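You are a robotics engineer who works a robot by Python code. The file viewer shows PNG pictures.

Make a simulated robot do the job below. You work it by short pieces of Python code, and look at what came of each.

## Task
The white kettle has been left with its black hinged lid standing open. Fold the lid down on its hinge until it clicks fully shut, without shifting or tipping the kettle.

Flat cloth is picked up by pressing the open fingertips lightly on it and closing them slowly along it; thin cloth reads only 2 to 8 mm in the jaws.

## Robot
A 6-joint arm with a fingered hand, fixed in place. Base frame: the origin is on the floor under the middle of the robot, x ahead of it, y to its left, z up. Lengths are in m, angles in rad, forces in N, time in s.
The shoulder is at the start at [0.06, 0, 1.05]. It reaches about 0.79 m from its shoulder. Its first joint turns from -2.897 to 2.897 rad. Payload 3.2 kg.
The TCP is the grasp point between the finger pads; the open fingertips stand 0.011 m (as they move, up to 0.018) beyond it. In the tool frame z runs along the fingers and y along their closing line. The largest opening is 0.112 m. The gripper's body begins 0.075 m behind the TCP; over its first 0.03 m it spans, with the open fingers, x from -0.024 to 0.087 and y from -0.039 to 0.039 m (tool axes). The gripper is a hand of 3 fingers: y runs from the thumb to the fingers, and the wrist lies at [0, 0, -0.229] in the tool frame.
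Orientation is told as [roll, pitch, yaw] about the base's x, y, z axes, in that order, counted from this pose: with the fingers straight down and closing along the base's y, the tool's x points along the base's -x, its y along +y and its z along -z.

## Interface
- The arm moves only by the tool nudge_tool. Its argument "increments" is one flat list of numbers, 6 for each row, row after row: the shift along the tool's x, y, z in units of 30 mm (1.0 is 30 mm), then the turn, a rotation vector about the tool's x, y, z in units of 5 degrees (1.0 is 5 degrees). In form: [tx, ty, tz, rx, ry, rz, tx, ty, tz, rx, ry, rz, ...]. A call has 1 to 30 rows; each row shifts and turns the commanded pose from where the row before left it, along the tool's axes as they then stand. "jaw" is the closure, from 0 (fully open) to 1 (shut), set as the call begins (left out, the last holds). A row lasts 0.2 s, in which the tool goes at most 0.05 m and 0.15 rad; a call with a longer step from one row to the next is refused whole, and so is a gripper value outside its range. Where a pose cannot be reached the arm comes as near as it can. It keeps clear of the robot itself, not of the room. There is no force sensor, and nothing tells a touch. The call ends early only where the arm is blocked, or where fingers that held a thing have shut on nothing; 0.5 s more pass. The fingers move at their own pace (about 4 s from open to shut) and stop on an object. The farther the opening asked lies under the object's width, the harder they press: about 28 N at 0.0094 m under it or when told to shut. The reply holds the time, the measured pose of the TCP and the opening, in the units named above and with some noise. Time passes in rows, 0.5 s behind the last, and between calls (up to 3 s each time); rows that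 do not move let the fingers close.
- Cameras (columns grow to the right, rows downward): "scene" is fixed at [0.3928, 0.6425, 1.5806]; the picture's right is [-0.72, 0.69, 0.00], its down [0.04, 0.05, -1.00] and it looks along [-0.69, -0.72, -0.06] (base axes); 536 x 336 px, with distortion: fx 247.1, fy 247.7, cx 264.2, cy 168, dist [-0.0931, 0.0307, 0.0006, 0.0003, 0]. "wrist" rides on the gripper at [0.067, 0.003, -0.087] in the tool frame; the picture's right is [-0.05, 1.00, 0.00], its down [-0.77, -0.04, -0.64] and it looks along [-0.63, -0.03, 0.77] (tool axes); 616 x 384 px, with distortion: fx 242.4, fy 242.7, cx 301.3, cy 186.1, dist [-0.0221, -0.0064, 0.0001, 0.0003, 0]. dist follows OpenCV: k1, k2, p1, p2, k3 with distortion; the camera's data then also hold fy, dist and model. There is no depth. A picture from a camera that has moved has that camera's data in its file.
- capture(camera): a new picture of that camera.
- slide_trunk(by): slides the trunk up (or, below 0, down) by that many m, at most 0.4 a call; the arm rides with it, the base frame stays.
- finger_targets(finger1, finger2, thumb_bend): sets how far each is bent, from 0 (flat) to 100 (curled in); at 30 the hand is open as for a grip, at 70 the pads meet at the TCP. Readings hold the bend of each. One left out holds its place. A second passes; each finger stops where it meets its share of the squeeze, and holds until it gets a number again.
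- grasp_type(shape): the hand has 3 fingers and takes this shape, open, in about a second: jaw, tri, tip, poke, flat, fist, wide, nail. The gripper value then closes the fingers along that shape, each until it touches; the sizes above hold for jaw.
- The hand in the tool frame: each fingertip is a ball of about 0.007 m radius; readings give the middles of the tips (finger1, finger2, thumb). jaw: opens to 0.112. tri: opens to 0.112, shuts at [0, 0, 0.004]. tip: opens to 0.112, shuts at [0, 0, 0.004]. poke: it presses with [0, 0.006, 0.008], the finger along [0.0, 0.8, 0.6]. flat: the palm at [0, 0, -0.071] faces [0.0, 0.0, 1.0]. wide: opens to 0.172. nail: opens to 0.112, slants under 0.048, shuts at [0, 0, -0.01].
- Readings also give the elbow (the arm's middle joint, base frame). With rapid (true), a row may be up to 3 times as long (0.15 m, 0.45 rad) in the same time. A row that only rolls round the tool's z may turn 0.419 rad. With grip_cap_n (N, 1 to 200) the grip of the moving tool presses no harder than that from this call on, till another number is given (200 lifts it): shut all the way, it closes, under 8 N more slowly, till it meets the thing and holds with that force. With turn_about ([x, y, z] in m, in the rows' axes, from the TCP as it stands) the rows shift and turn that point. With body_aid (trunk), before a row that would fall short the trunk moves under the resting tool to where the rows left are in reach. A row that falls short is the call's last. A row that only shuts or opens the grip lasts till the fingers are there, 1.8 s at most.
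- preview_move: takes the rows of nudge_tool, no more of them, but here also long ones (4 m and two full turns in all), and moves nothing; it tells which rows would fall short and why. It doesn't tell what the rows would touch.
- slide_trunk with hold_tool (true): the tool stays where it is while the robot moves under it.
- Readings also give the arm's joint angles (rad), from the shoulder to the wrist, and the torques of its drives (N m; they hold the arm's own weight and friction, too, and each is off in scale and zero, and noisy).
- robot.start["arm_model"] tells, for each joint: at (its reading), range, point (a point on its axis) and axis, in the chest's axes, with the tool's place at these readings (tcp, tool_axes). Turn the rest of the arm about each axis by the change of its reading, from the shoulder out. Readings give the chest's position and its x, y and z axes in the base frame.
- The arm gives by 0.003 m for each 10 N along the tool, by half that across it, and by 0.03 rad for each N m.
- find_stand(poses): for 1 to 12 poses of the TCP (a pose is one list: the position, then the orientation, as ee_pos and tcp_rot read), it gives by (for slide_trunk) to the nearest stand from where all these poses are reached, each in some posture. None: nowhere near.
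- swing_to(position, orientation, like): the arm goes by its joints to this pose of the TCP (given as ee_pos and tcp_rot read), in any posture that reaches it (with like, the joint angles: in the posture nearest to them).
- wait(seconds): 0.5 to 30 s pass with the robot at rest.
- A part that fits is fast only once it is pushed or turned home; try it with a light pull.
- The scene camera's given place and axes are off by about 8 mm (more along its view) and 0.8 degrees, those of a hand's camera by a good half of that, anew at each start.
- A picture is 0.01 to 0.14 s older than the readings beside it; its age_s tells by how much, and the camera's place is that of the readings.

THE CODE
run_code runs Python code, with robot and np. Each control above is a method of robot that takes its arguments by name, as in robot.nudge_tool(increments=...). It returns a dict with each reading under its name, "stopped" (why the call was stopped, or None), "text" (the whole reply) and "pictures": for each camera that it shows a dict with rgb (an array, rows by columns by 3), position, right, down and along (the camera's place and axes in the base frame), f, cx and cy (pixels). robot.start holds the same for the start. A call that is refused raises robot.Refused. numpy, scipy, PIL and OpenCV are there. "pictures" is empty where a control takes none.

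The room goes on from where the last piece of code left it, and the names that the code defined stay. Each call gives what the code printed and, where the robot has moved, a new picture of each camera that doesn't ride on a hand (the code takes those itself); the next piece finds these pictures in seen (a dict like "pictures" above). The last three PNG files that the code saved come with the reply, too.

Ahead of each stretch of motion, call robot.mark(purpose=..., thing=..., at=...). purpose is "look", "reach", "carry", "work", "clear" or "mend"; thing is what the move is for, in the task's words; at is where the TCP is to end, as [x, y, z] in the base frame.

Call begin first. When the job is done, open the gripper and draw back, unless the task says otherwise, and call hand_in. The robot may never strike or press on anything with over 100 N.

Request:
begin()

```text
The code runs in /workdir/runs/start0.
t: 0.0
ee_pos: [0.0512, -0.2748, 1.2605]
tcp_rot: [-0.002, -0.001, 0.0]
grip_width: 0.1118
shape: jaw
bend: [30.0, 30.0, 30.0]
fingertips: [[0.011, 0.0625, 0.005], [-0.0102, 0.0618, 0.0049], [-0.0001, -0.0625, 0.0038]]
joint angles: [1.606, 0.075, 0.0, 1.035, -1.194, 2.752, 1.913]
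joint torques: [-0.12, -5.16, -0.13, -3.17, -0.04, -0.06, 0.02]
elbow: [0.0573, -0.0541, 1.3406]
trunk travel left (down, up): [-0.533, 0.057]
chest position: [0.0002, -0.0007, 1.0492]
chest axes: [[1.0, 0.0004, 0.0001], [-0.0004, 1.0, 0.0], [-0.0001, 0.0, 1.0]]
at 0 s; pictures: scene
```

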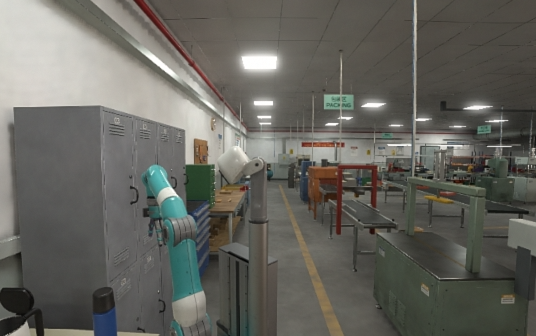

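```python
from PIL import Image
import pprint
s=robot.start
for k,v in s.items():
    if k!='pictures': print(k, v)
def save(p,name,scale=2,crop=None):
    im=Image.fromarray(p['rgb'])
    if crop: im=im.crop(crop)
    im=im.resize((im.width*scale,im.height*scale),Image.LANCZOS); im.save(name)
r=robot.capture(camera='wrist'); w0=r['pictures']['wrist']; print({k:v for k,v in w0.items() if k!='rgb'})
save(w0,'w.png')
r=robot.capture(camera='scene'); s0=r['pictures']['scene']; print({k:v for k,v in s0.items() if k!='rgb'})
save(s0,'s.png'); save(s0,'sc.png',6,(0,236,180,336))
```

```text
stopped None
text t: 0.0
ee_pos: [0.0512, -0.2748, 1.2605]
tcp_rot: [-0.002, -0.001, 0.0]
grip_width: 0.1118
shape: jaw
bend: [30.0, 30.0, 30.0]
fingertips: [[0.011, 0.0625, 0.005], [-0.0102, 0.0618, 0.0049], [-0.0001, -0.0625, 0.0038]]
joint angles: [1.606, 0.075, 0.0, 1.035, -1.194, 2.752, 1.913]
joint torques: [-0.12, -5.16, -0.13, -3.17, -0.04, -0.06, 0.02]
elbow: [0.0573, -0.0541, 1.3406]
trunk travel left (down, up): [-0.533, 0.057]
chest position: [0.0002, -0.0007, 1.0492]
chest axes: [[1.0, 0.0004, 0.0001], [-0.0004, 1.0, 0.0], [-0.0001, 0.0, 1.0]]
t 0.0
ee_pos [0.0512, -0.2748, 1.2605]
tcp_rot [-0.002, -0.001, 0.0]
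grip_width 0.1118
shape jaw
bend [30.0, 30.0, 30.0]
fingertips [[0.011, 0.0625, 0.005], [-0.0102, 0.0618, 0.0049], [-0.0001, -0.0625, 0.0038]]
joint angles [1.606, 0.075, 0.0, 1.035, -1.194, 2.752, 1.913]
joint torques [-0.12, -5.16, -0.13, -3.17, -0.04, -0.06, 0.02]
elbow [0.0573, -0.0541, 1.3406]
trunk travel left (down, up) [-0.533, 0.057]
chest position [0.0002, -0.0007, 1.0492]
chest axes [[1.0, 0.0004, 0.0001], [-0.0004, 1.0, 0.0], [-0.0001, 0.0, 1.0]]
arm_model {'at': [1.60535, 0.07453, 0.0, 1.0355, -1.19398, 2.75204, 1.91271], 'range': [[-2.86234, 2.86234], [-1.46608, 2.05949], [0.0, 0.0], [0.03491, 2.56563], [-2.86234, 2.86234], [-2.86234, 2.86234], [-3.00197, 3.00197]], 'point': [[0.0601, 0.0, -0.1522], [0.0601, 0.0, 0.0001], [0.0599, -0.0066, 0.0885], [0.0582, -0.0558, 0.2925], [0.0561, -0.1156, 0.36], [0.0506, -0.2746, 0.439], [0.0507, -0.2747, 0.369]], 'axis': [[-0.0001, 0.0, -1.0], [0.9994, -0.0346, -0.0001], [0.0, 0.0, 0.0], [0.9994, -0.0346, -0.0001], [-0.031, -0.8952, 0.4446], [0.2905, -0.8165, -0.4989], [0.001, -0.0012, -1.0]], 'slides': [False, False, False, False, False, False, False], 'tcp': [0.0508, -0.2749, 0.2102], 'tool_axes': [[-1.0, 0.0004, -0.001], [0.0004, 1.0, -0.0012], [0.001, -0.0012, -1.0]]}
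{'position': array([-0.0158, -0.2717,  1.3455]), 'right': array([ 0.0444,  0.999 , -0.0021]), 'down': array([ 0.7705, -0.0329,  0.6367]), 'along': array([ 0.6359, -0.0298, -0.7712]), 'f': 242.4, 'cx': 301.3, 'cy': 186.1, 'fy': 242.7, 'dist': array([-0.0221, -0.0064,  0.0001,  0.0003,  0.    ]), 'model': 'radial', 'age_s': 0.023}
{'position': array([0.3928, 0.6425, 1.5806]), 'right': array([-0.7222,  0.6917,  0.    ]), 'down': array([ 0.0435,  0.0454, -0.998 ]), 'along': array([-0.6903, -0.7208, -0.0629]), 'f': 247.1, 'cx': 264.2, 'cy': 168.0, 'fy': 247.7, 'dist': array([-0.0931,  0.0307,  0.0006,  0.0003,  0.    ]), 'model': 'radial', 'age_s': 0.051}
at 0 s; pictures: w.png, s.png, sc.png
```

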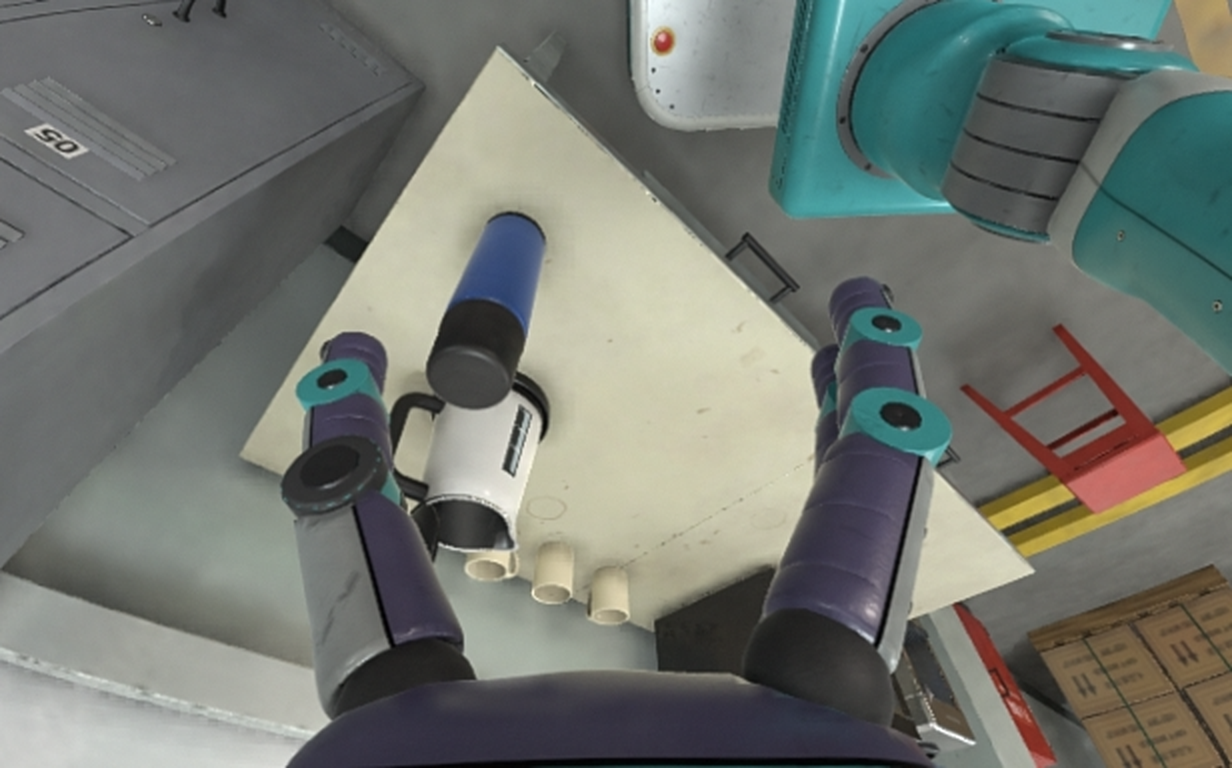

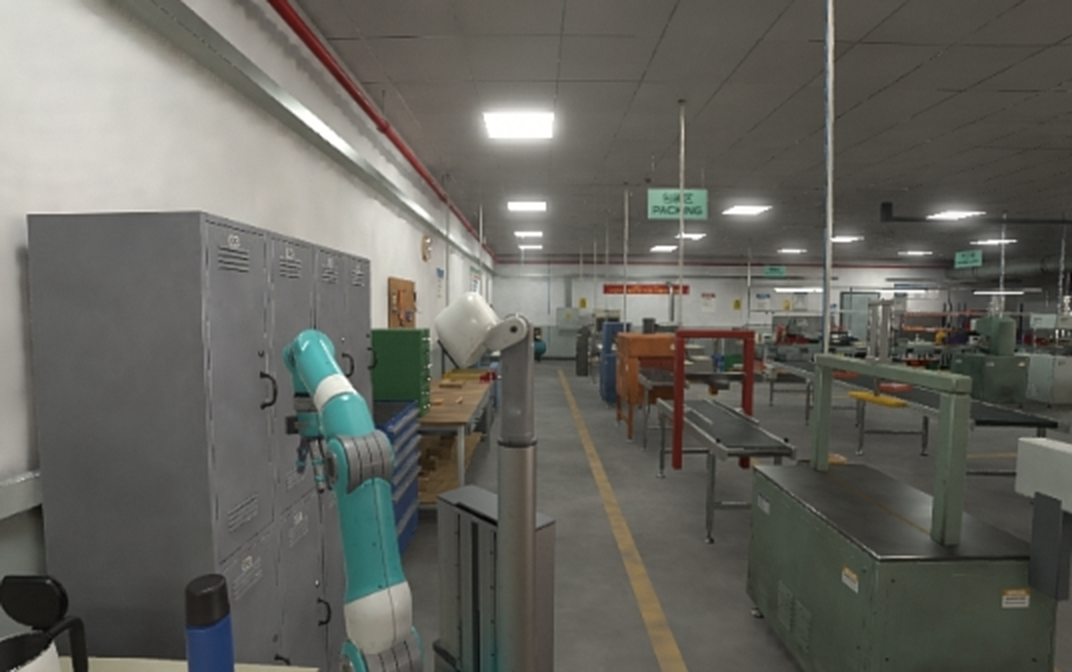

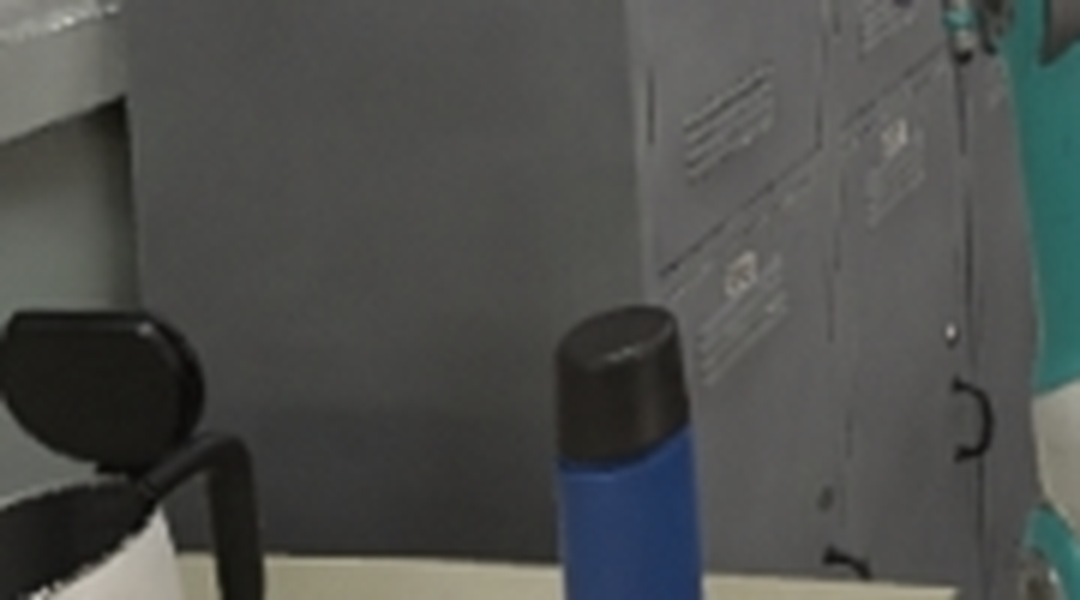

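```python
import cv2
from scipy.spatial.transform import Rotation as Rot
def K(p): return np.array([[p['f'],0,p['cx']],[0,p['fy'],p['cy']],[0,0,1]])
def Rc(p): return np.array([p['right'],p['down'],p['along']]).T
def ray(p,u,v):
    n=cv2.undistortPointsIter(np.array([[[u,v]]],float),K(p),np.array(p['dist']),None,None,(3,100,1e-9))[0,0]
    d=Rc(p)@np.array([n[0],n[1],1]); return np.array(p['position']),d/np.linalg.norm(d)
def proj(p,X):
    X=np.atleast_2d(X); c=(X-p['position'])@Rc(p)
    return cv2.projectPoints(c.astype(float),np.zeros(3),np.zeros(3),K(p),np.array(p['dist']))[0][:,0]
def tri(*rs):
    A=0;b=0
    for o,d in rs:
        M=np.eye(3)-np.outer(d,d);A=A+M;b=b+M@o
    X=np.linalg.solve(A,b); return X,[np.linalg.norm(np.cross(X-o,d)) for o,d in rs]
def atz(p,u,v,z):
    o,d=ray(p,u,v); return o+d*(z-o[2])/d[2]
np.set_printoptions(precision=4,suppress=True)
print('flask top',tri(ray(s0,615/6-.5,236+335/6-.5),ray(w0,470/2-.5,376/2-.5)))
print('handle top at body',tri(ray(s0,150/6-.5,236+490/6-.5),ray(w0,425/2-.5,492/2-.5)))
save(w0,'wc.png',8,(170,170,300,300))
save(s0,'sc.png',12,(0,276,70,336))
```

```text
flask top (array([ 0.2377, -0.3965,  1.0521]), [np.float64(0.011429203642311252), np.float64(0.011429203642311016)])
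handle top at body (array([ 0.4644, -0.5152,  0.9913]), [np.float64(0.00894383718053157), np.float64(0.008943837180531574)])
at 0 s; pictures: wc.png, sc.png
```

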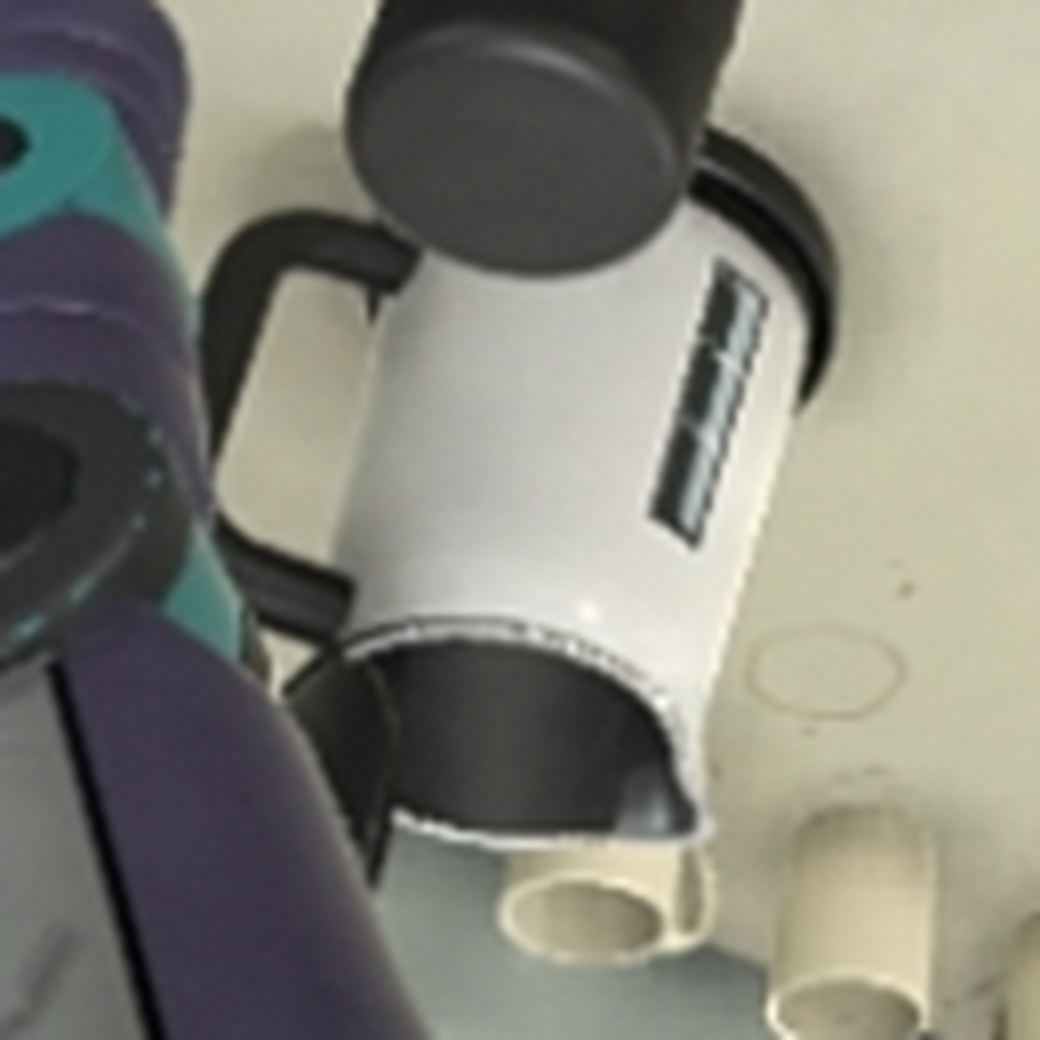

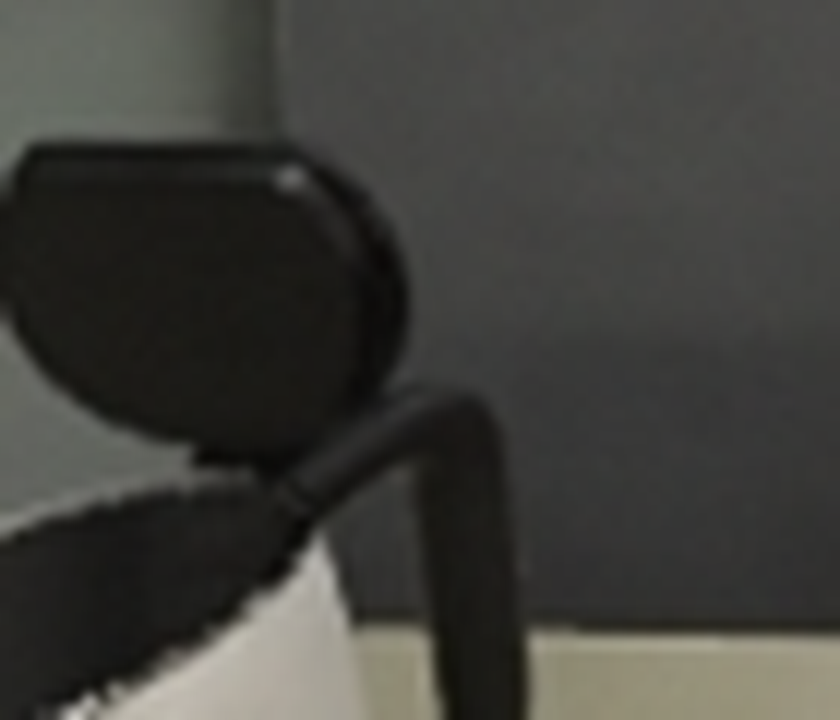

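```python
from scipy.optimize import least_squares
am=robot.start['arm_model']; q0=np.array(am['at'])
def fk(q,chest=np.array([0,-0.0005,1.05]),pts=False):
    T=np.eye(4); P=[]
    for i in range(7):
        ax=np.array(am['axis'][i]); p=np.array(am['point'][i])
        P.append(T[:3,:3]@p+T[:3,3]+chest)
        if np.linalg.norm(ax)<.5: continue
        R=Rot.from_rotvec(ax/np.linalg.norm(ax)*(q[i]-q0[i])).as_matrix()
        M=np.eye(4);M[:3,:3]=R;M[:3,3]=p-R@p;T=T@M
    p=T[:3,:3]@np.array(am['tcp'])+T[:3,3]+chest; R=T[:3,:3]@np.array(am['tool_axes']).T
    return (p,R,np.array(P)) if pts else (p,R)
R0=np.diag([-1.,1,-1])
def rpy2R(r): return Rot.from_euler('xyz',r).as_matrix()@R0
def R2rpy(R): return Rot.from_matrix(R@R0.T).as_euler('xyz')
idx=[0,1,3,4,5,6]; rng=np.array(am['range'])
def ik(p,R,qi,chest=np.array([0,-0.0005,1.05])):
    def f(x):
        q=np.zeros(7);q[idx]=x;a,b=fk(q,chest)
        return np.r_[a-p,0.2*Rot.from_matrix(b@R.T).as_rotvec()]
    s=least_squares(f,np.clip(np.array(qi)[idx],rng[idx,0]+1e-4,rng[idx,1]-1e-4),bounds=(rng[idx,0],rng[idx,1]))
    q=np.zeros(7);q[idx]=s.x;return q,np.linalg.norm(s.fun)
def toolR(az,tilt,roll=0):
    az,tilt,roll=np.radians([az,tilt,roll])
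    a=np.array([np.cos(az),np.sin(az),0]);up=np.array([0,0,1.])
    z=a*np.sin(tilt)-up*np.cos(tilt);x=a*np.cos(tilt)+up*np.sin(tilt)
    return np.array([x,np.cross(z,x),z]).T@Rot.from_rotvec([0,0,roll]).as_matrix()
def wc(u,v): return 170+u/8-.5,170+v/8-.5
for z in (0.97,0.99):
    P=np.array([atz(w0,*wc(*p),z) for p in [(350,655),(420,632),(500,630),(580,650),(650,695),(400,820),(470,838),(550,842)]])
    s=least_squares(lambda x:np.linalg.norm(P[:,:2]-x[:2],axis=1)-x[2],[.45,-.45,.06]);print(z,s.x,s.fun)
    sp=atz(w0,*wc(708,838),z);h=atz(w0,*wc(345,625),z-.005);h2=atz(w0,*wc(225,570),z-.005)
    print(sp,h,h2,np.degrees(np.arctan2(*(sp[:2]-s.x[:2])[::-1])))
np.random.seed(0)
for p,az,tilt in [([.44,-.50,1.18],-45,60),([.47,-.49,1.07],-40,50),([.50,-.41,1.0],-40,50)]:
    sols=[]
    for k in range(20):
        q,e=ik(np.array(p),toolR(az,tilt),np.r_[1,1,0,.5,np.random.uniform(-2.8,2.8,3)])
        if e<1e-4 and not any(np.allclose(q,s,atol=.02) for s in sols): sols.append(q)
    print(p,az,tilt); [print('  ',s) for s in sols]
```

```text
0.97 [ 0.5553 -0.4888  0.0642] [-0.0012 -0.0004  0.001   0.0009 -0.0007  0.0014 -0.0002 -0.0008]
[ 0.6177 -0.4257  0.97  ] [ 0.4946 -0.5254  0.965 ] [ 0.4651 -0.5556  0.965 ] 45.296592215022265
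0.99 [ 0.5249 -0.4772  0.0608] [-0.0012 -0.0004  0.0009  0.0009 -0.0006  0.0013 -0.0002 -0.0008]
[ 0.584  -0.4175  0.99  ] [ 0.4677 -0.512   0.985 ] [ 0.4398 -0.5406  0.985 ] 45.29659174093032
[0.44, -0.5, 1.18] -45 60
   [0.9823 0.4879 0.     1.2159 0.2897 0.5002 0.962 ]
   [ 0.9823  0.4878  0.      1.216  -2.5974 -0.5004 -1.9257]
[0.47, -0.49, 1.07] -40 50
   [ 0.9392  0.6573  0.      1.2197 -2.5705 -0.5142 -1.9991]
   [0.9392 0.6573 0.     1.2196 0.3092 0.5141 0.8813]
[0.5, -0.41, 1.0] -40 50
   [0.7707 0.6024 0.     1.6026 0.6828 0.0988 0.7936]
   [ 0.7707  0.6024  0.      1.6027 -2.4076 -0.099  -2.3002]
at 0 s; pictures: none, as the robot has not moved
```

```python
qi=np.array([1,.6,0,1.2,.3,.8,.9])
for tilt in (20,30,35,40,45):
    print('tilt',tilt)
    for p in ([.42,-.50,1.19],[.44,-.52,1.13],[.47,-.52,1.06],[.57,-.43,1.0]):
        q,e=ik(np.array(p),toolR(-45,tilt),qi);print('  ',p,q,round(e,4))
from scipy.spatial.transform import Slerp
pS=np.array(robot.start['ee_pos']);RS=rpy2R(robot.start['tcp_rot'])
q1,e=ik(np.array([.42,-.46,1.18]),toolR(-45,40),qi);print(q1,e)
for t in np.linspace(0,1,11):
    p,R,P=fk(q0+(q1-q0)*t,pts=True);print(round(t,1),p,R[:,2],R[:,0])
```

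```text
tilt 20
   [0.42, -0.5, 1.19] [ 0.9705  0.8633  0.      0.2431 -0.4918  1.7883  0.8472] 0.0555
   [0.44, -0.52, 1.13] [ 0.9607  0.9737  0.      0.243  -0.4405  1.663   0.9045] 0.051
   [0.47, -0.52, 1.06] [ 0.9182  1.0927  0.      0.243  -0.4078  1.5472  0.9862] 0.0427
   [0.57, -0.43, 1.0] [ 0.6888  1.1901  0.      0.243  -0.4578  1.4669  1.2452] 0.0333
tilt 30
   [0.42, -0.5, 1.19] [ 0.983   0.8641  0.      0.243  -0.4128  1.6887  0.8812] 0.0296
   [0.44, -0.52, 1.13] [ 0.9721  0.9771  0.      0.243  -0.3652  1.5628  0.9323] 0.0251
   [0.47, -0.52, 1.06] [ 0.9268  1.0986  0.      0.243  -0.3407  1.4441  1.0119] 0.0168
   [0.57, -0.43, 1.0] [ 0.6824  1.1979  0.      0.243  -0.4404  1.3606  1.2967] 0.0075
tilt 35
   [0.42, -0.5, 1.19] [ 0.9895  0.8654  0.      0.243  -0.373   1.6389  0.8948] 0.0166
   [0.44, -0.52, 1.13] [ 0.9782  0.9799  0.      0.243  -0.3262  1.512   0.9428] 0.0122
   [0.47, -0.52, 1.06] [ 0.9315  1.1027  0.      0.243  -0.3053  1.3911  1.0218] 0.004
   [0.57, -0.43, 1.0] [ 0.679   1.0488  0.      0.5777 -0.3631  1.0623  1.4198] 0.0
tilt 40
   [0.42, -0.5, 1.19] [ 0.9964  0.8676  0.      0.243  -0.3322  1.5888  0.906 ] 0.0037
   [0.44, -0.52, 1.13] [ 0.9846  0.9302  0.      0.3572 -0.2536  1.382   0.9706] 0.0
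   [0.47, -0.52, 1.06] [ 0.9361  0.9096  0.      0.6747 -0.1444  1.0148  1.1016] 0.0
   [0.57, -0.43, 1.0] [ 0.6758  0.9335  0.      0.8556 -0.314   0.7674  1.5464] 0.0
tilt 45
   [0.42, -0.5, 1.19] [ 1.0032  0.6639  0.      0.6886 -0.1501  1.2012  0.9909] 0.0
   [0.44, -0.52, 1.13] [ 0.9906  0.7432  0.      0.7777 -0.0741  0.9985  1.0314] 0.0
   [0.47, -0.52, 1.06] [ 0.9405  0.8126  0.      0.9139 -0.0107  0.7478  1.1198] 0.0
   [0.57, -0.43, 1.0] [ 0.6726  0.8686  0.      1.0354 -0.3157  0.5347  1.6756] 0.0
[ 0.9468  0.5541  0.      0.8708 -0.2113  1.2078  1.0517] 1.6516734436894196e-13
0.0 [ 0.0508 -0.2754  1.2602] [ 0.001  -0.0012 -1.    ] [-1.      0.0004 -0.001 ]
0.1 [ 0.0624 -0.3     1.2504] [-0.03   -0.0277 -0.9992] [-0.9631 -0.2667  0.0363]
0.2 [ 0.0797 -0.3268  1.2403] [-0.0461 -0.0718 -0.9964] [-0.8576 -0.5085  0.0763]
0.3 [ 0.1035 -0.3545  1.23  ] [-0.0435 -0.1283 -0.9908] [-0.6963 -0.7073  0.1221]
0.4 [ 0.134  -0.3815  1.2198] [-0.0201 -0.1916 -0.9813] [-0.4962 -0.8502  0.1762]
0.5 [ 0.171  -0.4064  1.2101] [ 0.024  -0.256  -0.9664] [-0.2764 -0.9307  0.2397]
0.6 [ 0.2138 -0.4276  1.2013] [ 0.0872 -0.3163 -0.9446] [-0.0563 -0.9483  0.3124]
0.7 [ 0.2614 -0.4442  1.1936] [ 0.1664 -0.3685 -0.9146] [ 0.1468 -0.9079  0.3925]
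0.8 [ 0.3126 -0.4554  1.1874] [ 0.2573 -0.4097 -0.8752] [ 0.3194 -0.8187  0.4771]
0.9 [ 0.366  -0.4607  1.1829] [ 0.355  -0.4383 -0.8257] [ 0.4524 -0.6924  0.562 ]
1.0 [ 0.42 -0.46  1.18] [ 0.4545 -0.4545 -0.766 ] [ 0.5417 -0.5417  0.6428]
at 0 s; pictures: none, as the robot has not moved
```

```python
p1=np.array([.41,-.43,1.18]);R1=toolR(-45,45)
q1,e=ik(p1,R1,qi);print(q1,e)
print(min(fk(q0+(q1-q0)*t)[0][2] for t in np.linspace(0,1,21)))
robot.mark(purpose='reach',thing='black hinged lid of the white kettle',at=p1.tolist())
r=robot.swing_to(position=p1.tolist(),orientation=R2rpy(R1).tolist(),like=q1.tolist());print(r['text'])
r=robot.capture(camera='wrist');w1=r['pictures']['wrist'];r1=r;print(r['text']);save(w1,'w.png')
```

```text
[ 0.9289  0.3416  0.      1.2654 -0.0852  0.8848  1.129 ] 4.592483707276763e-09
1.1793839786138982
t: 2.4
ee_pos: [0.4104, -0.4299, 1.1793]
tcp_rot: [0.0, 0.785, 2.353]
grip_width: 0.1118
shape: jaw
bend: [30.0, 30.0, 30.0]
fingertips: [[0.0097, 0.063, 0.0041], [-0.0102, 0.0629, 0.0036], [0.0004, -0.0645, 0.0038]]
joint angles: [0.929, 0.344, 0.0, 1.262, -0.091, 0.887, 1.136]
joint torques: [0.27, -9.6, -0.14, -4.19, 0.07, -0.45, -0.02]
elbow: [0.1363, -0.1033, 1.3158]
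trunk travel left (down, up): [-0.533, 0.057]
chest position: [0.0002, -0.0008, 1.0492]
chest axes: [[1.0, 0.0, 0.0001], [0.0, 1.0, 0.0001], [-0.0001, -0.0001, 1.0]]
taken
at 2 s; pictures: scene, w.png
```

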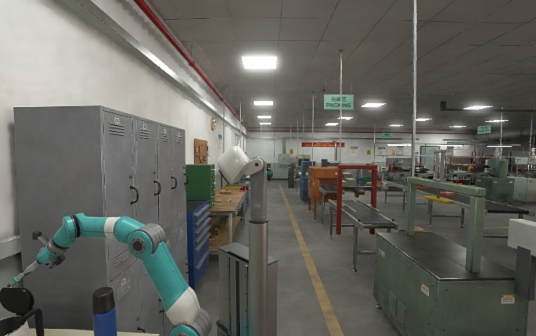

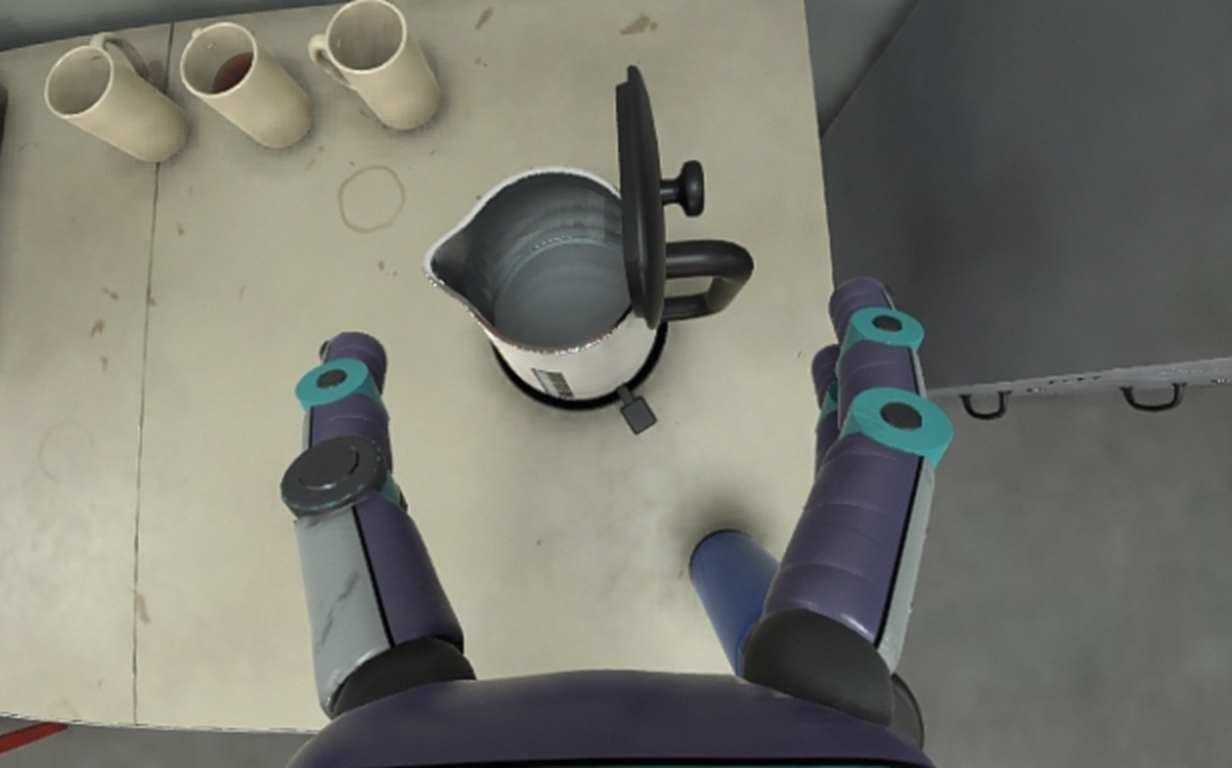

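```python
print({k:v for k,v in w1.items() if k!='rgb'})
def avgcap(cam,n=6):
    ps=[robot.capture(camera=cam)['pictures'][cam] for _ in range(n)]
    p=dict(ps[0]);p['rgb']=np.mean([x['rgb'] for x in ps],0).round().astype(np.uint8)
    for k in ('position','right','down','along'): p[k]=np.mean([x[k] for x in ps],0)
    return p
w1=avgcap('wrist');print({k:v for k,v in w1.items() if k!='rgb'})
def gam(p,g=.6):
    q=dict(p);q['rgb']=(255*(p['rgb']/255.)**g).astype(np.uint8);return q
save(gam(w1,.7),'wc.png',6,(200,20,390,225))
s1=avgcap('scene');save(gam(s1),'sc.png',9,(0,220,110,336))
```

```text
{'position': array([ 0.3991, -0.4228,  1.2862]), 'right': array([-0.7326, -0.6799, -0.033 ]), 'down': array([-0.675 ,  0.7319, -0.0934]), 'along': array([ 0.0877, -0.0462, -0.9951]), 'f': 242.4, 'cx': 301.3, 'cy': 186.1, 'fy': 242.7, 'dist': array([-0.0221, -0.0064,  0.0001,  0.0003,  0.    ]), 'model': 'radial', 'age_s': 0.052}
{'position': array([ 0.3991, -0.4228,  1.2862]), 'right': array([-0.7326, -0.6799, -0.033 ]), 'down': array([-0.675 ,  0.7319, -0.0934]), 'along': array([ 0.0877, -0.0462, -0.9951]), 'f': 242.4, 'cx': 301.3, 'cy': 186.1, 'fy': 242.7, 'dist': array([-0.0221, -0.0064,  0.0001,  0.0003,  0.    ]), 'model': 'radial', 'age_s': 0.052}
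at 2 s; pictures: wc.png, sc.png
```

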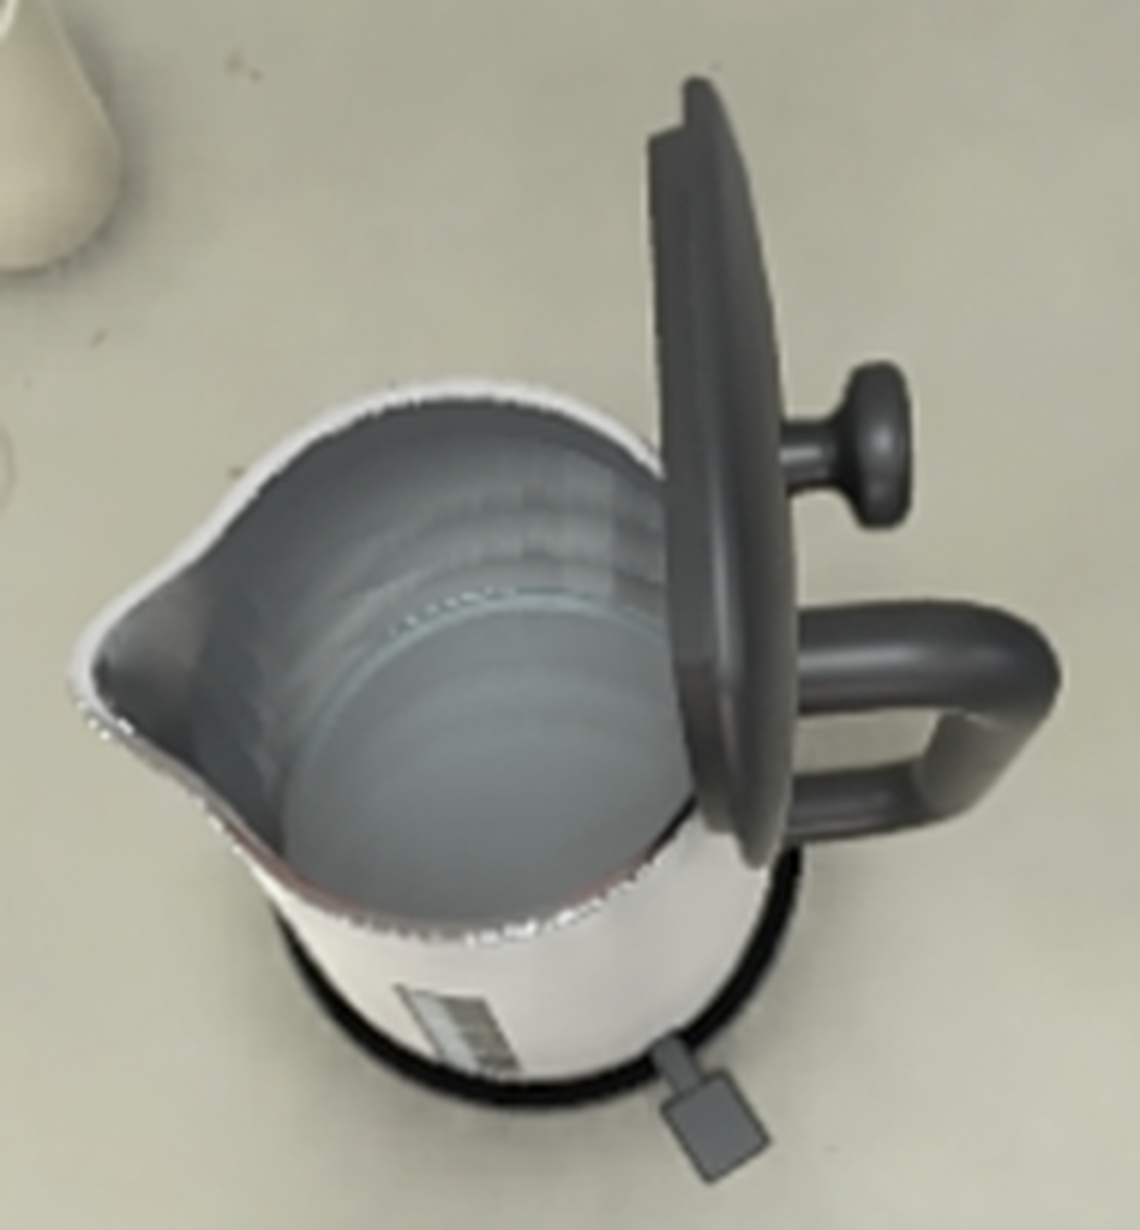

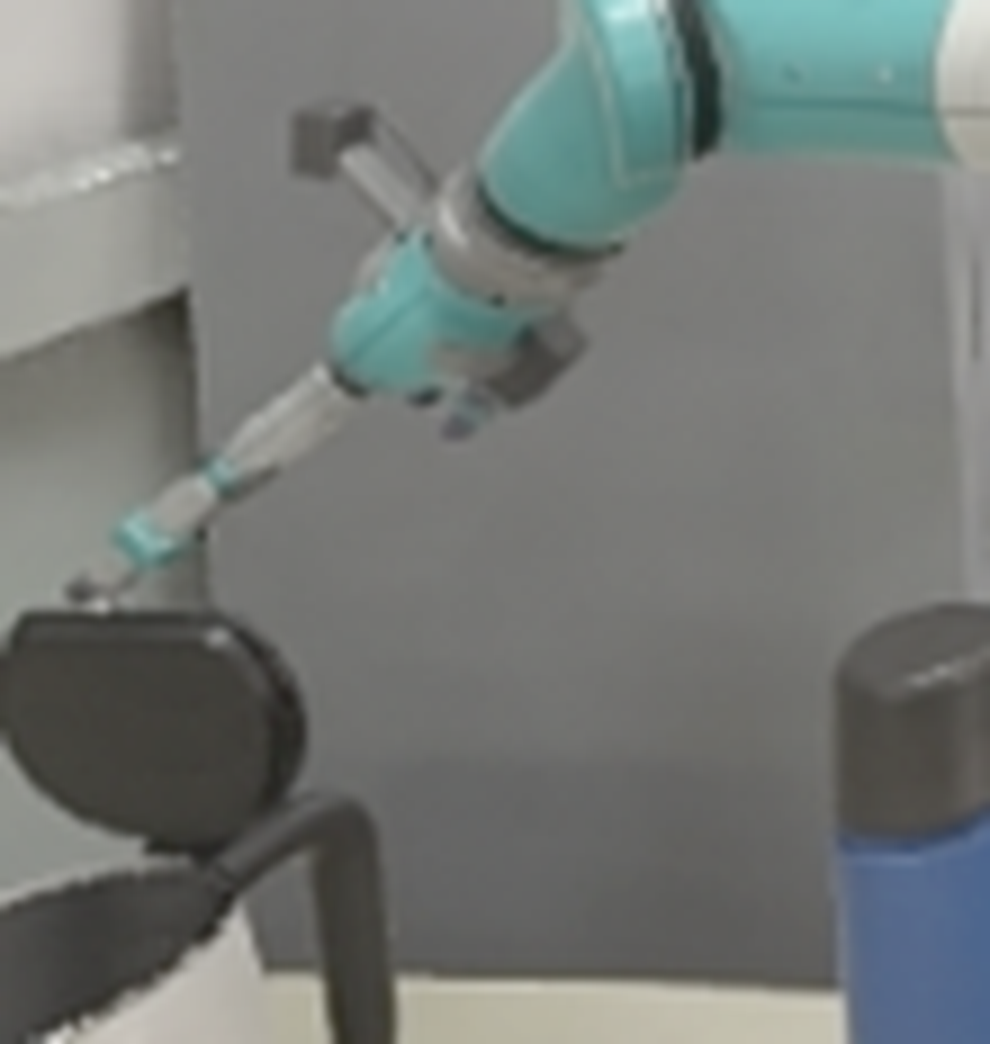

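```python
def c1(u,v): return 200+u/6-.5,20+v/6-.5
def h2(u,v): return u/2-.5,v/2-.5
cor={'ring':(wc(827,672),h2(371,199)),'mug1':(wc(585,917),h2(365,35)),'mug2':(h2(551,594),h2(218,59)),'mug3':(h2(609,616),h2(79,80)),
'spout':(wc(712,840),c1(72,680)),'stain':(h2(702,411),h2(142,608)),'ring2':(h2(768,518),h2(67,451)),'dot':(h2(610,340),h2(540,542)),'dot2':(wc(908,588),h2(381,265)),
'win1':(wc(650,517),c1(485,1000)),'win2':(wc(697,548),c1(397,985))}
for k,(a,b) in cor.items():
    X,e=tri(ray(w0,*a),ray(w1,*b));print(k,X,round(e[0],4))
rim0=[wc(*p) for p in [(350,655),(420,632),(500,630),(580,650),(650,695),(400,820),(470,838),(550,842)]]
rim1=[c1(*p) for p in [(655,462),(600,420),(540,397),(470,388),(400,395),(330,422),(270,468),(260,865),(320,908),(390,930),(470,935),(550,918),(620,885),(680,830)]]
for z in (.97,.98,.99,1.0):
    P=np.array([atz(w1,*p,z) for p in rim1])
    s=least_squares(lambda x:np.linalg.norm(P[:,:2]-x[:2],axis=1)-x[2],[.45,-.45,.06]);print(z,s.x,np.abs(s.fun).max())
save(gam(w1,.7),'a.png',8,(135,155,215,235));save(gam(w1,.7),'b.png',8,(395,130,485,235))
print(proj(w1,np.array([.4104,-.4299,1.1793])+np.array([[.01,.063,.004],[-.01,.063,.004],[0,-.064,.003]])@rpy2R([0,.785,2.353]).T))
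```

```text
ring [ 0.7454 -0.4132  0.8104] 0.0006
mug1 [ 0.7893 -0.517   0.906 ] 0.0004
mug2 [ 0.8754 -0.4122  0.9098] 0.0012
mug3 [ 0.9831 -0.3076  0.9038] 0.0023
spout [ 0.5443 -0.4083  1.0135] 0.0018
stain [ 0.5108 -0.1249  0.9025] 0.0739
ring2 [0.8112 0.0098 0.7997] 0.0009
dot [ 0.3747 -0.2812  0.8006] 0.0001
dot2 [ 0.6882 -0.3702  0.8071] 0.0007
win1 [ 0.4487 -0.4182  0.9612] 0.0004
win2 [ 0.4661 -0.4069  0.9596] 0.0006
0.97 [ 0.5049 -0.4706  0.0635] 0.0007338368885598384
0.98 [ 0.5015 -0.4691  0.0615] 0.0007106288759923876
0.99 [ 0.4982 -0.4676  0.0595] 0.0006874207122542289
1.0 [ 0.4948 -0.4661  0.0575] 0.0006642125507378069
[[447.7526 149.9539]
 [433.876  186.0562]
 [164.1439 180.9897]]
at 2 s; pictures: a.png, b.png
```

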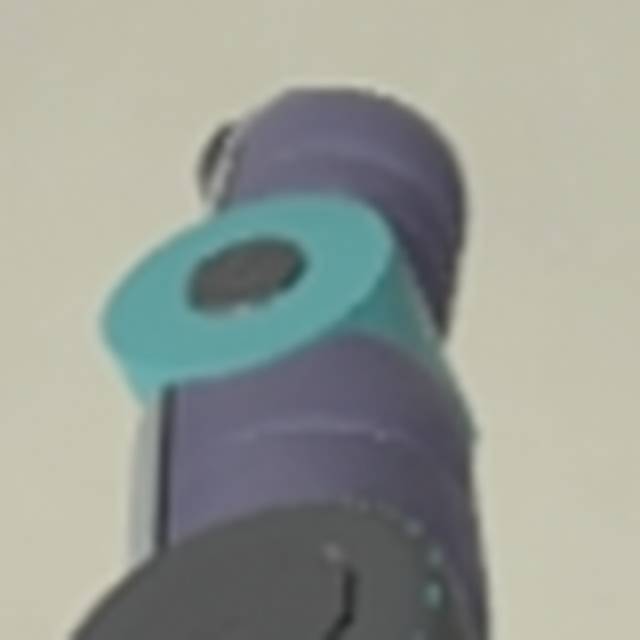

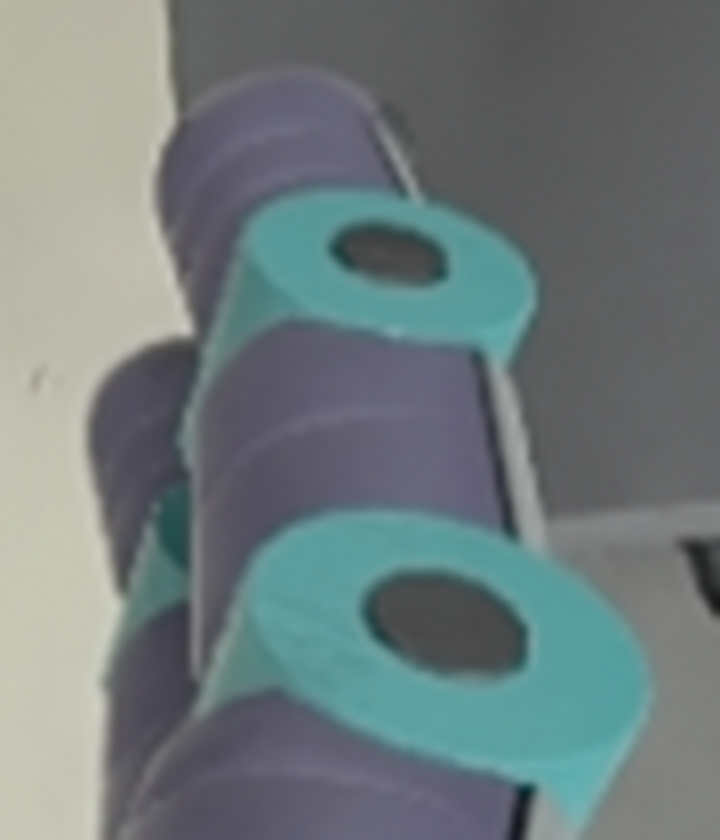

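```python
def adj(p,d):
    q=dict(p);R=Rc(p);U,_,V=np.linalg.svd(R);R=U@V
    q['position']=p['position']+R@d[:3];R=R@Rot.from_rotvec(d[3:6]).as_matrix()
    q['right'],q['down'],q['along']=R.T;return q
pT1=np.array([.4104,-.4299,1.1793]);RT1=rpy2R([0,.785,2.353])
ct=dict(w1);ct['position']=RT1.T@(w1['position']-pT1)
for k in ('right','down','along'): ct[k]=RT1.T@w1[k]
print(ct['position'],RS.T@(w0['position']-pS))
ct['position']=np.array([.0668,.003,-.0865])
ca=lambda u,v:(135+u/8-.5,155+v/8-.5); cb=lambda u,v:(395+u/8-.5,130+v/8-.5)
sil=[([0,-.0635,.0035],[ca(*p) for p in [(245,118),(300,90),(360,90),(420,118),(458,170),(467,220)]]),
([.01,.063,.004],[cb(*p) for p in [(156,190),(172,130),(220,85),(290,67),(350,85)]]),
([-.01,.063,.004],[cb(*p) for p in [(87,435),(100,390),(135,355),(180,338)]])]
names=['ring','ring2','dot','dot2','mug1','mug2','mug3','win1','win2','spout']
X0=np.array([tri(ray(w0,*cor[k][0]),ray(w1,*cor[k][1]))[0] for k in names])
def res(x,usetips=True):
    d=x[:6];c=x[6:10];X=x[22:].reshape(-1,3)
    a,b,t=adj(adj(w0,d),x[10:16]),adj(adj(w1,d),x[16:22]),adj(ct,d);r=[d/np.array([.004,.004,.01,.008,.008,.008]),x[10:22]/np.tile([.001]*3+[.002]*3,2)]
    for k,Y in zip(names,X): r+= [(proj(a,Y)[0]-cor[k][0])/.6,(proj(b,Y)[0]-cor[k][1])/.6]
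    r+=[(X[:4,2]-X[:4,2].mean())/.0003,(X[4:7,2]-X[4:7,2].mean())/.001]
    for cam,pts in((a,rim0),(b,rim1)):
        P=np.array([atz(cam,*p,c[2]) for p in pts]);r.append((np.linalg.norm(P[:,:2]-c[:2],axis=1)-c[3])/.001)
    if usetips:
      for C,pts in sil:
        for p in pts:
            o,dd=ray(t,*p);r.append([(np.linalg.norm(np.cross(np.array(C)-o,dd))-.007)/.001])
    return np.concatenate(r)
for ut in (False,True):
    s=least_squares(res,np.r_[np.zeros(6),.49,-.465,1.01,.056,np.zeros(12),X0.ravel()],args=(ut,));sd=np.sqrt(np.diag(np.linalg.inv(s.jac.T@s.jac)))
    print(s.cost,s.x[:6],s.x[6:10],sd[:10]);print(s.x[22:].reshape(-1,3))
xb=s.x
```

```text
[ 0.0664  0.003  -0.0848] [ 0.0669  0.0029 -0.0851]
4.612054905368358 [-0.0008 -0.0012 -0.0029  0.0048  0.0024  0.0055] [ 0.4963 -0.4683  1.0033  0.0576] [0.002  0.0034 0.009  0.0035 0.0029 0.0068 0.0042 0.0028 0.0077 0.001 ]
[[ 0.7658 -0.4176  0.7885]
 [ 0.8257  0.0157  0.7885]
 [ 0.377  -0.2794  0.7886]
 [ 0.7035 -0.3725  0.7885]
 [ 0.8167 -0.5274  0.885 ]
 [ 0.9126 -0.4175  0.8852]
 [ 1.0167 -0.3084  0.8851]
 [ 0.4521 -0.4204  0.9525]
 [ 0.4702 -0.4089  0.9507]
 [ 0.5521 -0.4113  1.004 ]]
6.238173043387376 [ 0.0003  0.0006 -0.0111  0.0043  0.0029  0.002 ] [ 0.4938 -0.4669  1.0106  0.0577] [0.0006 0.0005 0.0009 0.0026 0.0022 0.0039 0.0017 0.0013 0.0022 0.0004]
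[[ 0.7628 -0.4154  0.796 ]
 [ 0.8211  0.0181  0.796 ]
 [ 0.3734 -0.2784  0.7961]
 [ 0.7004 -0.3705  0.796 ]
 [ 0.8134 -0.5248  0.8932]
 [ 0.9087 -0.4148  0.8934]
 [ 1.0121 -0.3054  0.8933]
 [ 0.4493 -0.4191  0.9598]
 [ 0.4674 -0.4076  0.9579]
 [ 0.5495 -0.4097  1.0113]]
at 2 s; pictures: none, as the robot has not moved
```

```python
ct['position']=np.array([.0667,.003,-.0852])
s=least_squares(res,xb);xb=s.x;dcam=xb[:6];print(xb[:10])
C=np.array([xb[6],xb[7],xb[8]]);sp=xb[22:].reshape(-1,3)[-1]
azu=np.arctan2(*(sp-C)[1::-1]);print(np.degrees(azu))
U=np.array([np.cos(azu),np.sin(azu),0]);A=np.array([U[1],-U[0],0]);Z=np.array([0,0,1.]);B=np.array([U,A,Z])
W1=adj(w1,dcam);W0=adj(w0,dcam)
def kf(X): return (np.array(X)-C)@B.T
def fk_(k): return C+np.array(k)@B
def onplane(cam,p,a=0):
    o,d=ray(cam,*p);t=(a-(o-C)@A)/(d@A);return kf(o+t*d)
print('cam',kf(W1['position']))
for n,p in dict(knobtop=(912,445),knobmid=(880,446),stem=(785,457),handle0=(800,660),handle1=(950,652),lidtop_under=(662,400),lidtop_edge=(700,380)).items(): print(n,onplane(W1,c1(*p)))
for p in [(697,77),(757,868),(880,362),(885,528),(652,138),(705,828),(678,660)]:
    o,d=ray(W1,*c1(*p));print(p,[kf(o+d*(C[2]+z-o[2])/d[2]) for z in (.05,.07,.09,.11)])
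for n,p in dict(a=(345,648),b=(385,680),c=(400,730),d=(380,860)).items():
    o,d=ray(W0,*wc(*p));print(n,[onplane(W0,wc(*p),a) for a in (-.06,-.04,0,.04)])
```

```text
[ 0.0003  0.0013 -0.0122  0.0047  0.0031  0.0017  0.493  -0.4664  1.0122
  0.0576]
45.79926256256428
cam [-0.0348 -0.1002  0.286 ]
knobtop [-0.0785  0.      0.0799]
knobmid [-0.0737  0.      0.0802]
stem [-0.0599 -0.      0.0786]
handle0 [-0.0714 -0.     -0.0151]
handle1 [-0.1033 -0.     -0.0158]
lidtop_under [-0.0415  0.      0.0977]
lidtop_edge [-0.0465 -0.      0.1023]
(697, 77) [array([-0.0527,  0.0849,  0.05  ]), array([-0.0512,  0.0692,  0.07  ]), array([-0.0497,  0.0535,  0.09  ]), array([-0.0482,  0.0378,  0.11  ])]
(757, 868) [array([-0.0541, -0.0563,  0.05  ]), array([-0.0525, -0.06  ,  0.07  ]), array([-0.0508, -0.0637,  0.09  ]), array([-0.0492, -0.0675,  0.11  ])]
(880, 362) [array([-0.0806,  0.0297,  0.05  ]), array([-0.0767,  0.0187,  0.07  ]), array([-0.0728,  0.0077,  0.09  ]), array([-0.0689, -0.0033,  0.11  ])]
(885, 528) [array([-0.0792,  0.0003,  0.05  ]), array([-0.0755, -0.0083,  0.07  ]), array([-0.0717, -0.0168,  0.09  ]), array([-0.0679, -0.0253,  0.11  ])]
(652, 138) [array([-0.0442,  0.0739,  0.05  ]), array([-0.0434,  0.0591,  0.07  ]), array([-0.0426,  0.0444,  0.09  ]), array([-0.0418,  0.0296,  0.11  ])]
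(705, 828) [array([-0.046 , -0.0491,  0.05  ]), array([-0.045 , -0.0535,  0.07  ]), array([-0.0441, -0.0578,  0.09  ]), array([-0.0431, -0.0621,  0.11  ])]
(678, 660) [array([-0.0432, -0.0204,  0.05  ]), array([-0.0425, -0.0272,  0.07  ]), array([-0.0418, -0.0339,  0.09  ]), array([-0.0411, -0.0407,  0.11  ])]
a [array([-0.0738, -0.06  ,  0.0335]), array([-0.0672, -0.04  ,  0.0196]), array([-0.0542,  0.    , -0.0083]), array([-0.0411,  0.04  , -0.0361])]
b [array([-0.0607, -0.06  ,  0.0373]), array([-0.0536, -0.04  ,  0.0236]), array([-0.0393, -0.    , -0.0039]), array([-0.0251,  0.04  , -0.0314])]
c [array([-0.0528, -0.06  ,  0.0492]), array([-0.0453, -0.04  ,  0.0359]), array([-0.0304,  0.    ,  0.0095]), array([-0.0154,  0.04  , -0.0169])]
d [array([-0.0482, -0.06  ,  0.0847]), array([-0.0406, -0.04  ,  0.0731]), array([-0.0252,  0.    ,  0.0498]), array([-0.0099,  0.04  ,  0.0266])]
at 2 s; pictures: none, as the robot has not moved
```

```python
cmd=[p1.copy(),R1.copy()]
F2=np.array([-.0102,.0628,.004])
def rows(poses,start=None):
    p,R=start or cmd;out=[]
    for pn,Rn in poses:
        out+=list(R.T@(pn-p)/.03)+list(Rot.from_matrix(R.T@Rn).as_rotvec()/np.radians(5));p,R=pn,Rn
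    return [float(x) for x in out]
def go(poses,**k):
    r=robot.nudge_tool(increments=rows(poses),**k);cmd[0],cmd[1]=poses[-1];print(r['text'],r['stopped'])
    print('finger2',tipk(r),'cmd err',np.array(r['ee_pos'])-cmd[0]);return r
def tipk(r,i=1): return kf(np.array(r['ee_pos'])+rpy2R(r['tcp_rot'])@np.array(r['fingertips'][i]))
def pose_for(k,R=R1): return (fk_(k)-R@F2,R)
def ease(n): 
    t=np.arange(1,n+1)/n;return t*t*(3-2*t)
k0=kf(p1+R1@F2);k1=np.array([-.098,0,.083]);print(k0)
ps=[pose_for(k0+(k1-k0)*t) for t in ease(7)]
print(robot.preview_move(increments=rows(ps))['text'])
robot.mark(purpose='reach',thing='black hinged lid of the white kettle',at=ps[-1][0].tolist())
r2=go(ps)
w2=robot.capture(camera='wrist')['pictures']['wrist'];W2=adj(w2,dcam);save(gam(w2,.75),'w.png')
```

```text
[-0.0945 -0.0901  0.1578]
every row is in reach
fingertips at the last pose, as now bent (base frame): [[0.435, -0.547, 1.109], [0.425, -0.537, 1.095], [0.52, -0.452, 1.102]]
t: 4.0
ee_pos: [0.4727, -0.4943, 1.1051]
tcp_rot: [-0.002, 0.785, 2.35]
grip_width: 0.1118
shape: jaw
bend: [30.0, 30.0, 30.0]
fingertips: [[0.0097, 0.063, 0.0041], [-0.0102, 0.0629, 0.0036], [0.0004, -0.0645, 0.0038]]
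joint angles: [0.906, 0.723, 0.0, 0.913, -0.098, 0.85, 1.173]
joint torques: [-0.02, -12.98, -0.17, -4.28, 0.09, -0.43, 0.06]
elbow: [0.1941, -0.1745, 1.2493]
joints allow a turn about the tool's z of: [1.745, -4.189]
trunk travel left (down, up): [-0.533, 0.057]
chest position: [0.0003, -0.0009, 1.0492]
chest axes: [[1.0, 0.0, -0.0001], [0.0, 1.0, 0.0001], [0.0001, -0.0001, 1.0]] None
finger2 [-0.097  -0.0009  0.0831] cmd err [ 0.0005  0.001  -0.0001]
at 4 s; pictures: scene, w.png
```

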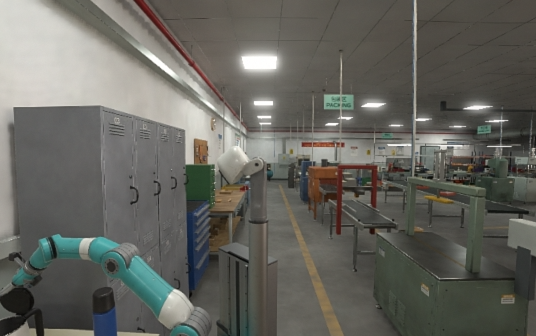

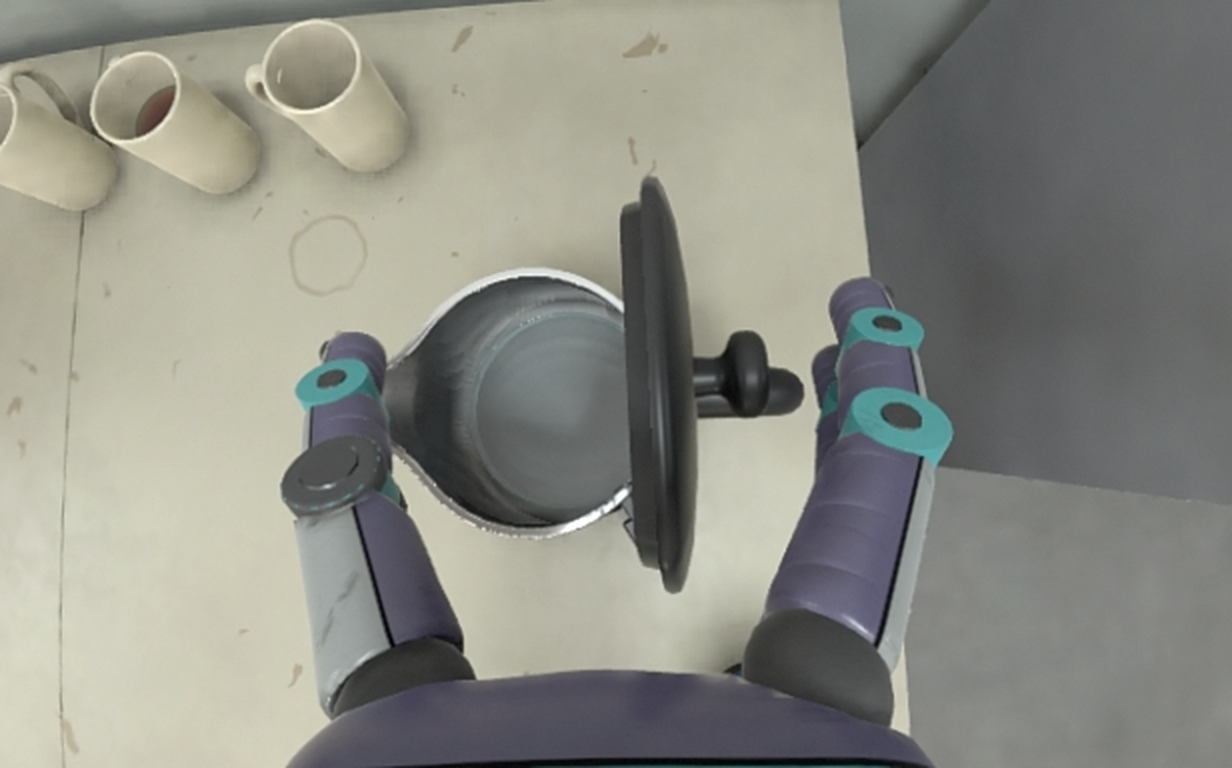

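```python
save(gam(w2,.65),'wc.png',5,(185,80,415,305))
print(kf(W2['position']))
```

```text
[-0.0398 -0.0102  0.2117]
at 4 s; pictures: wc.png
```

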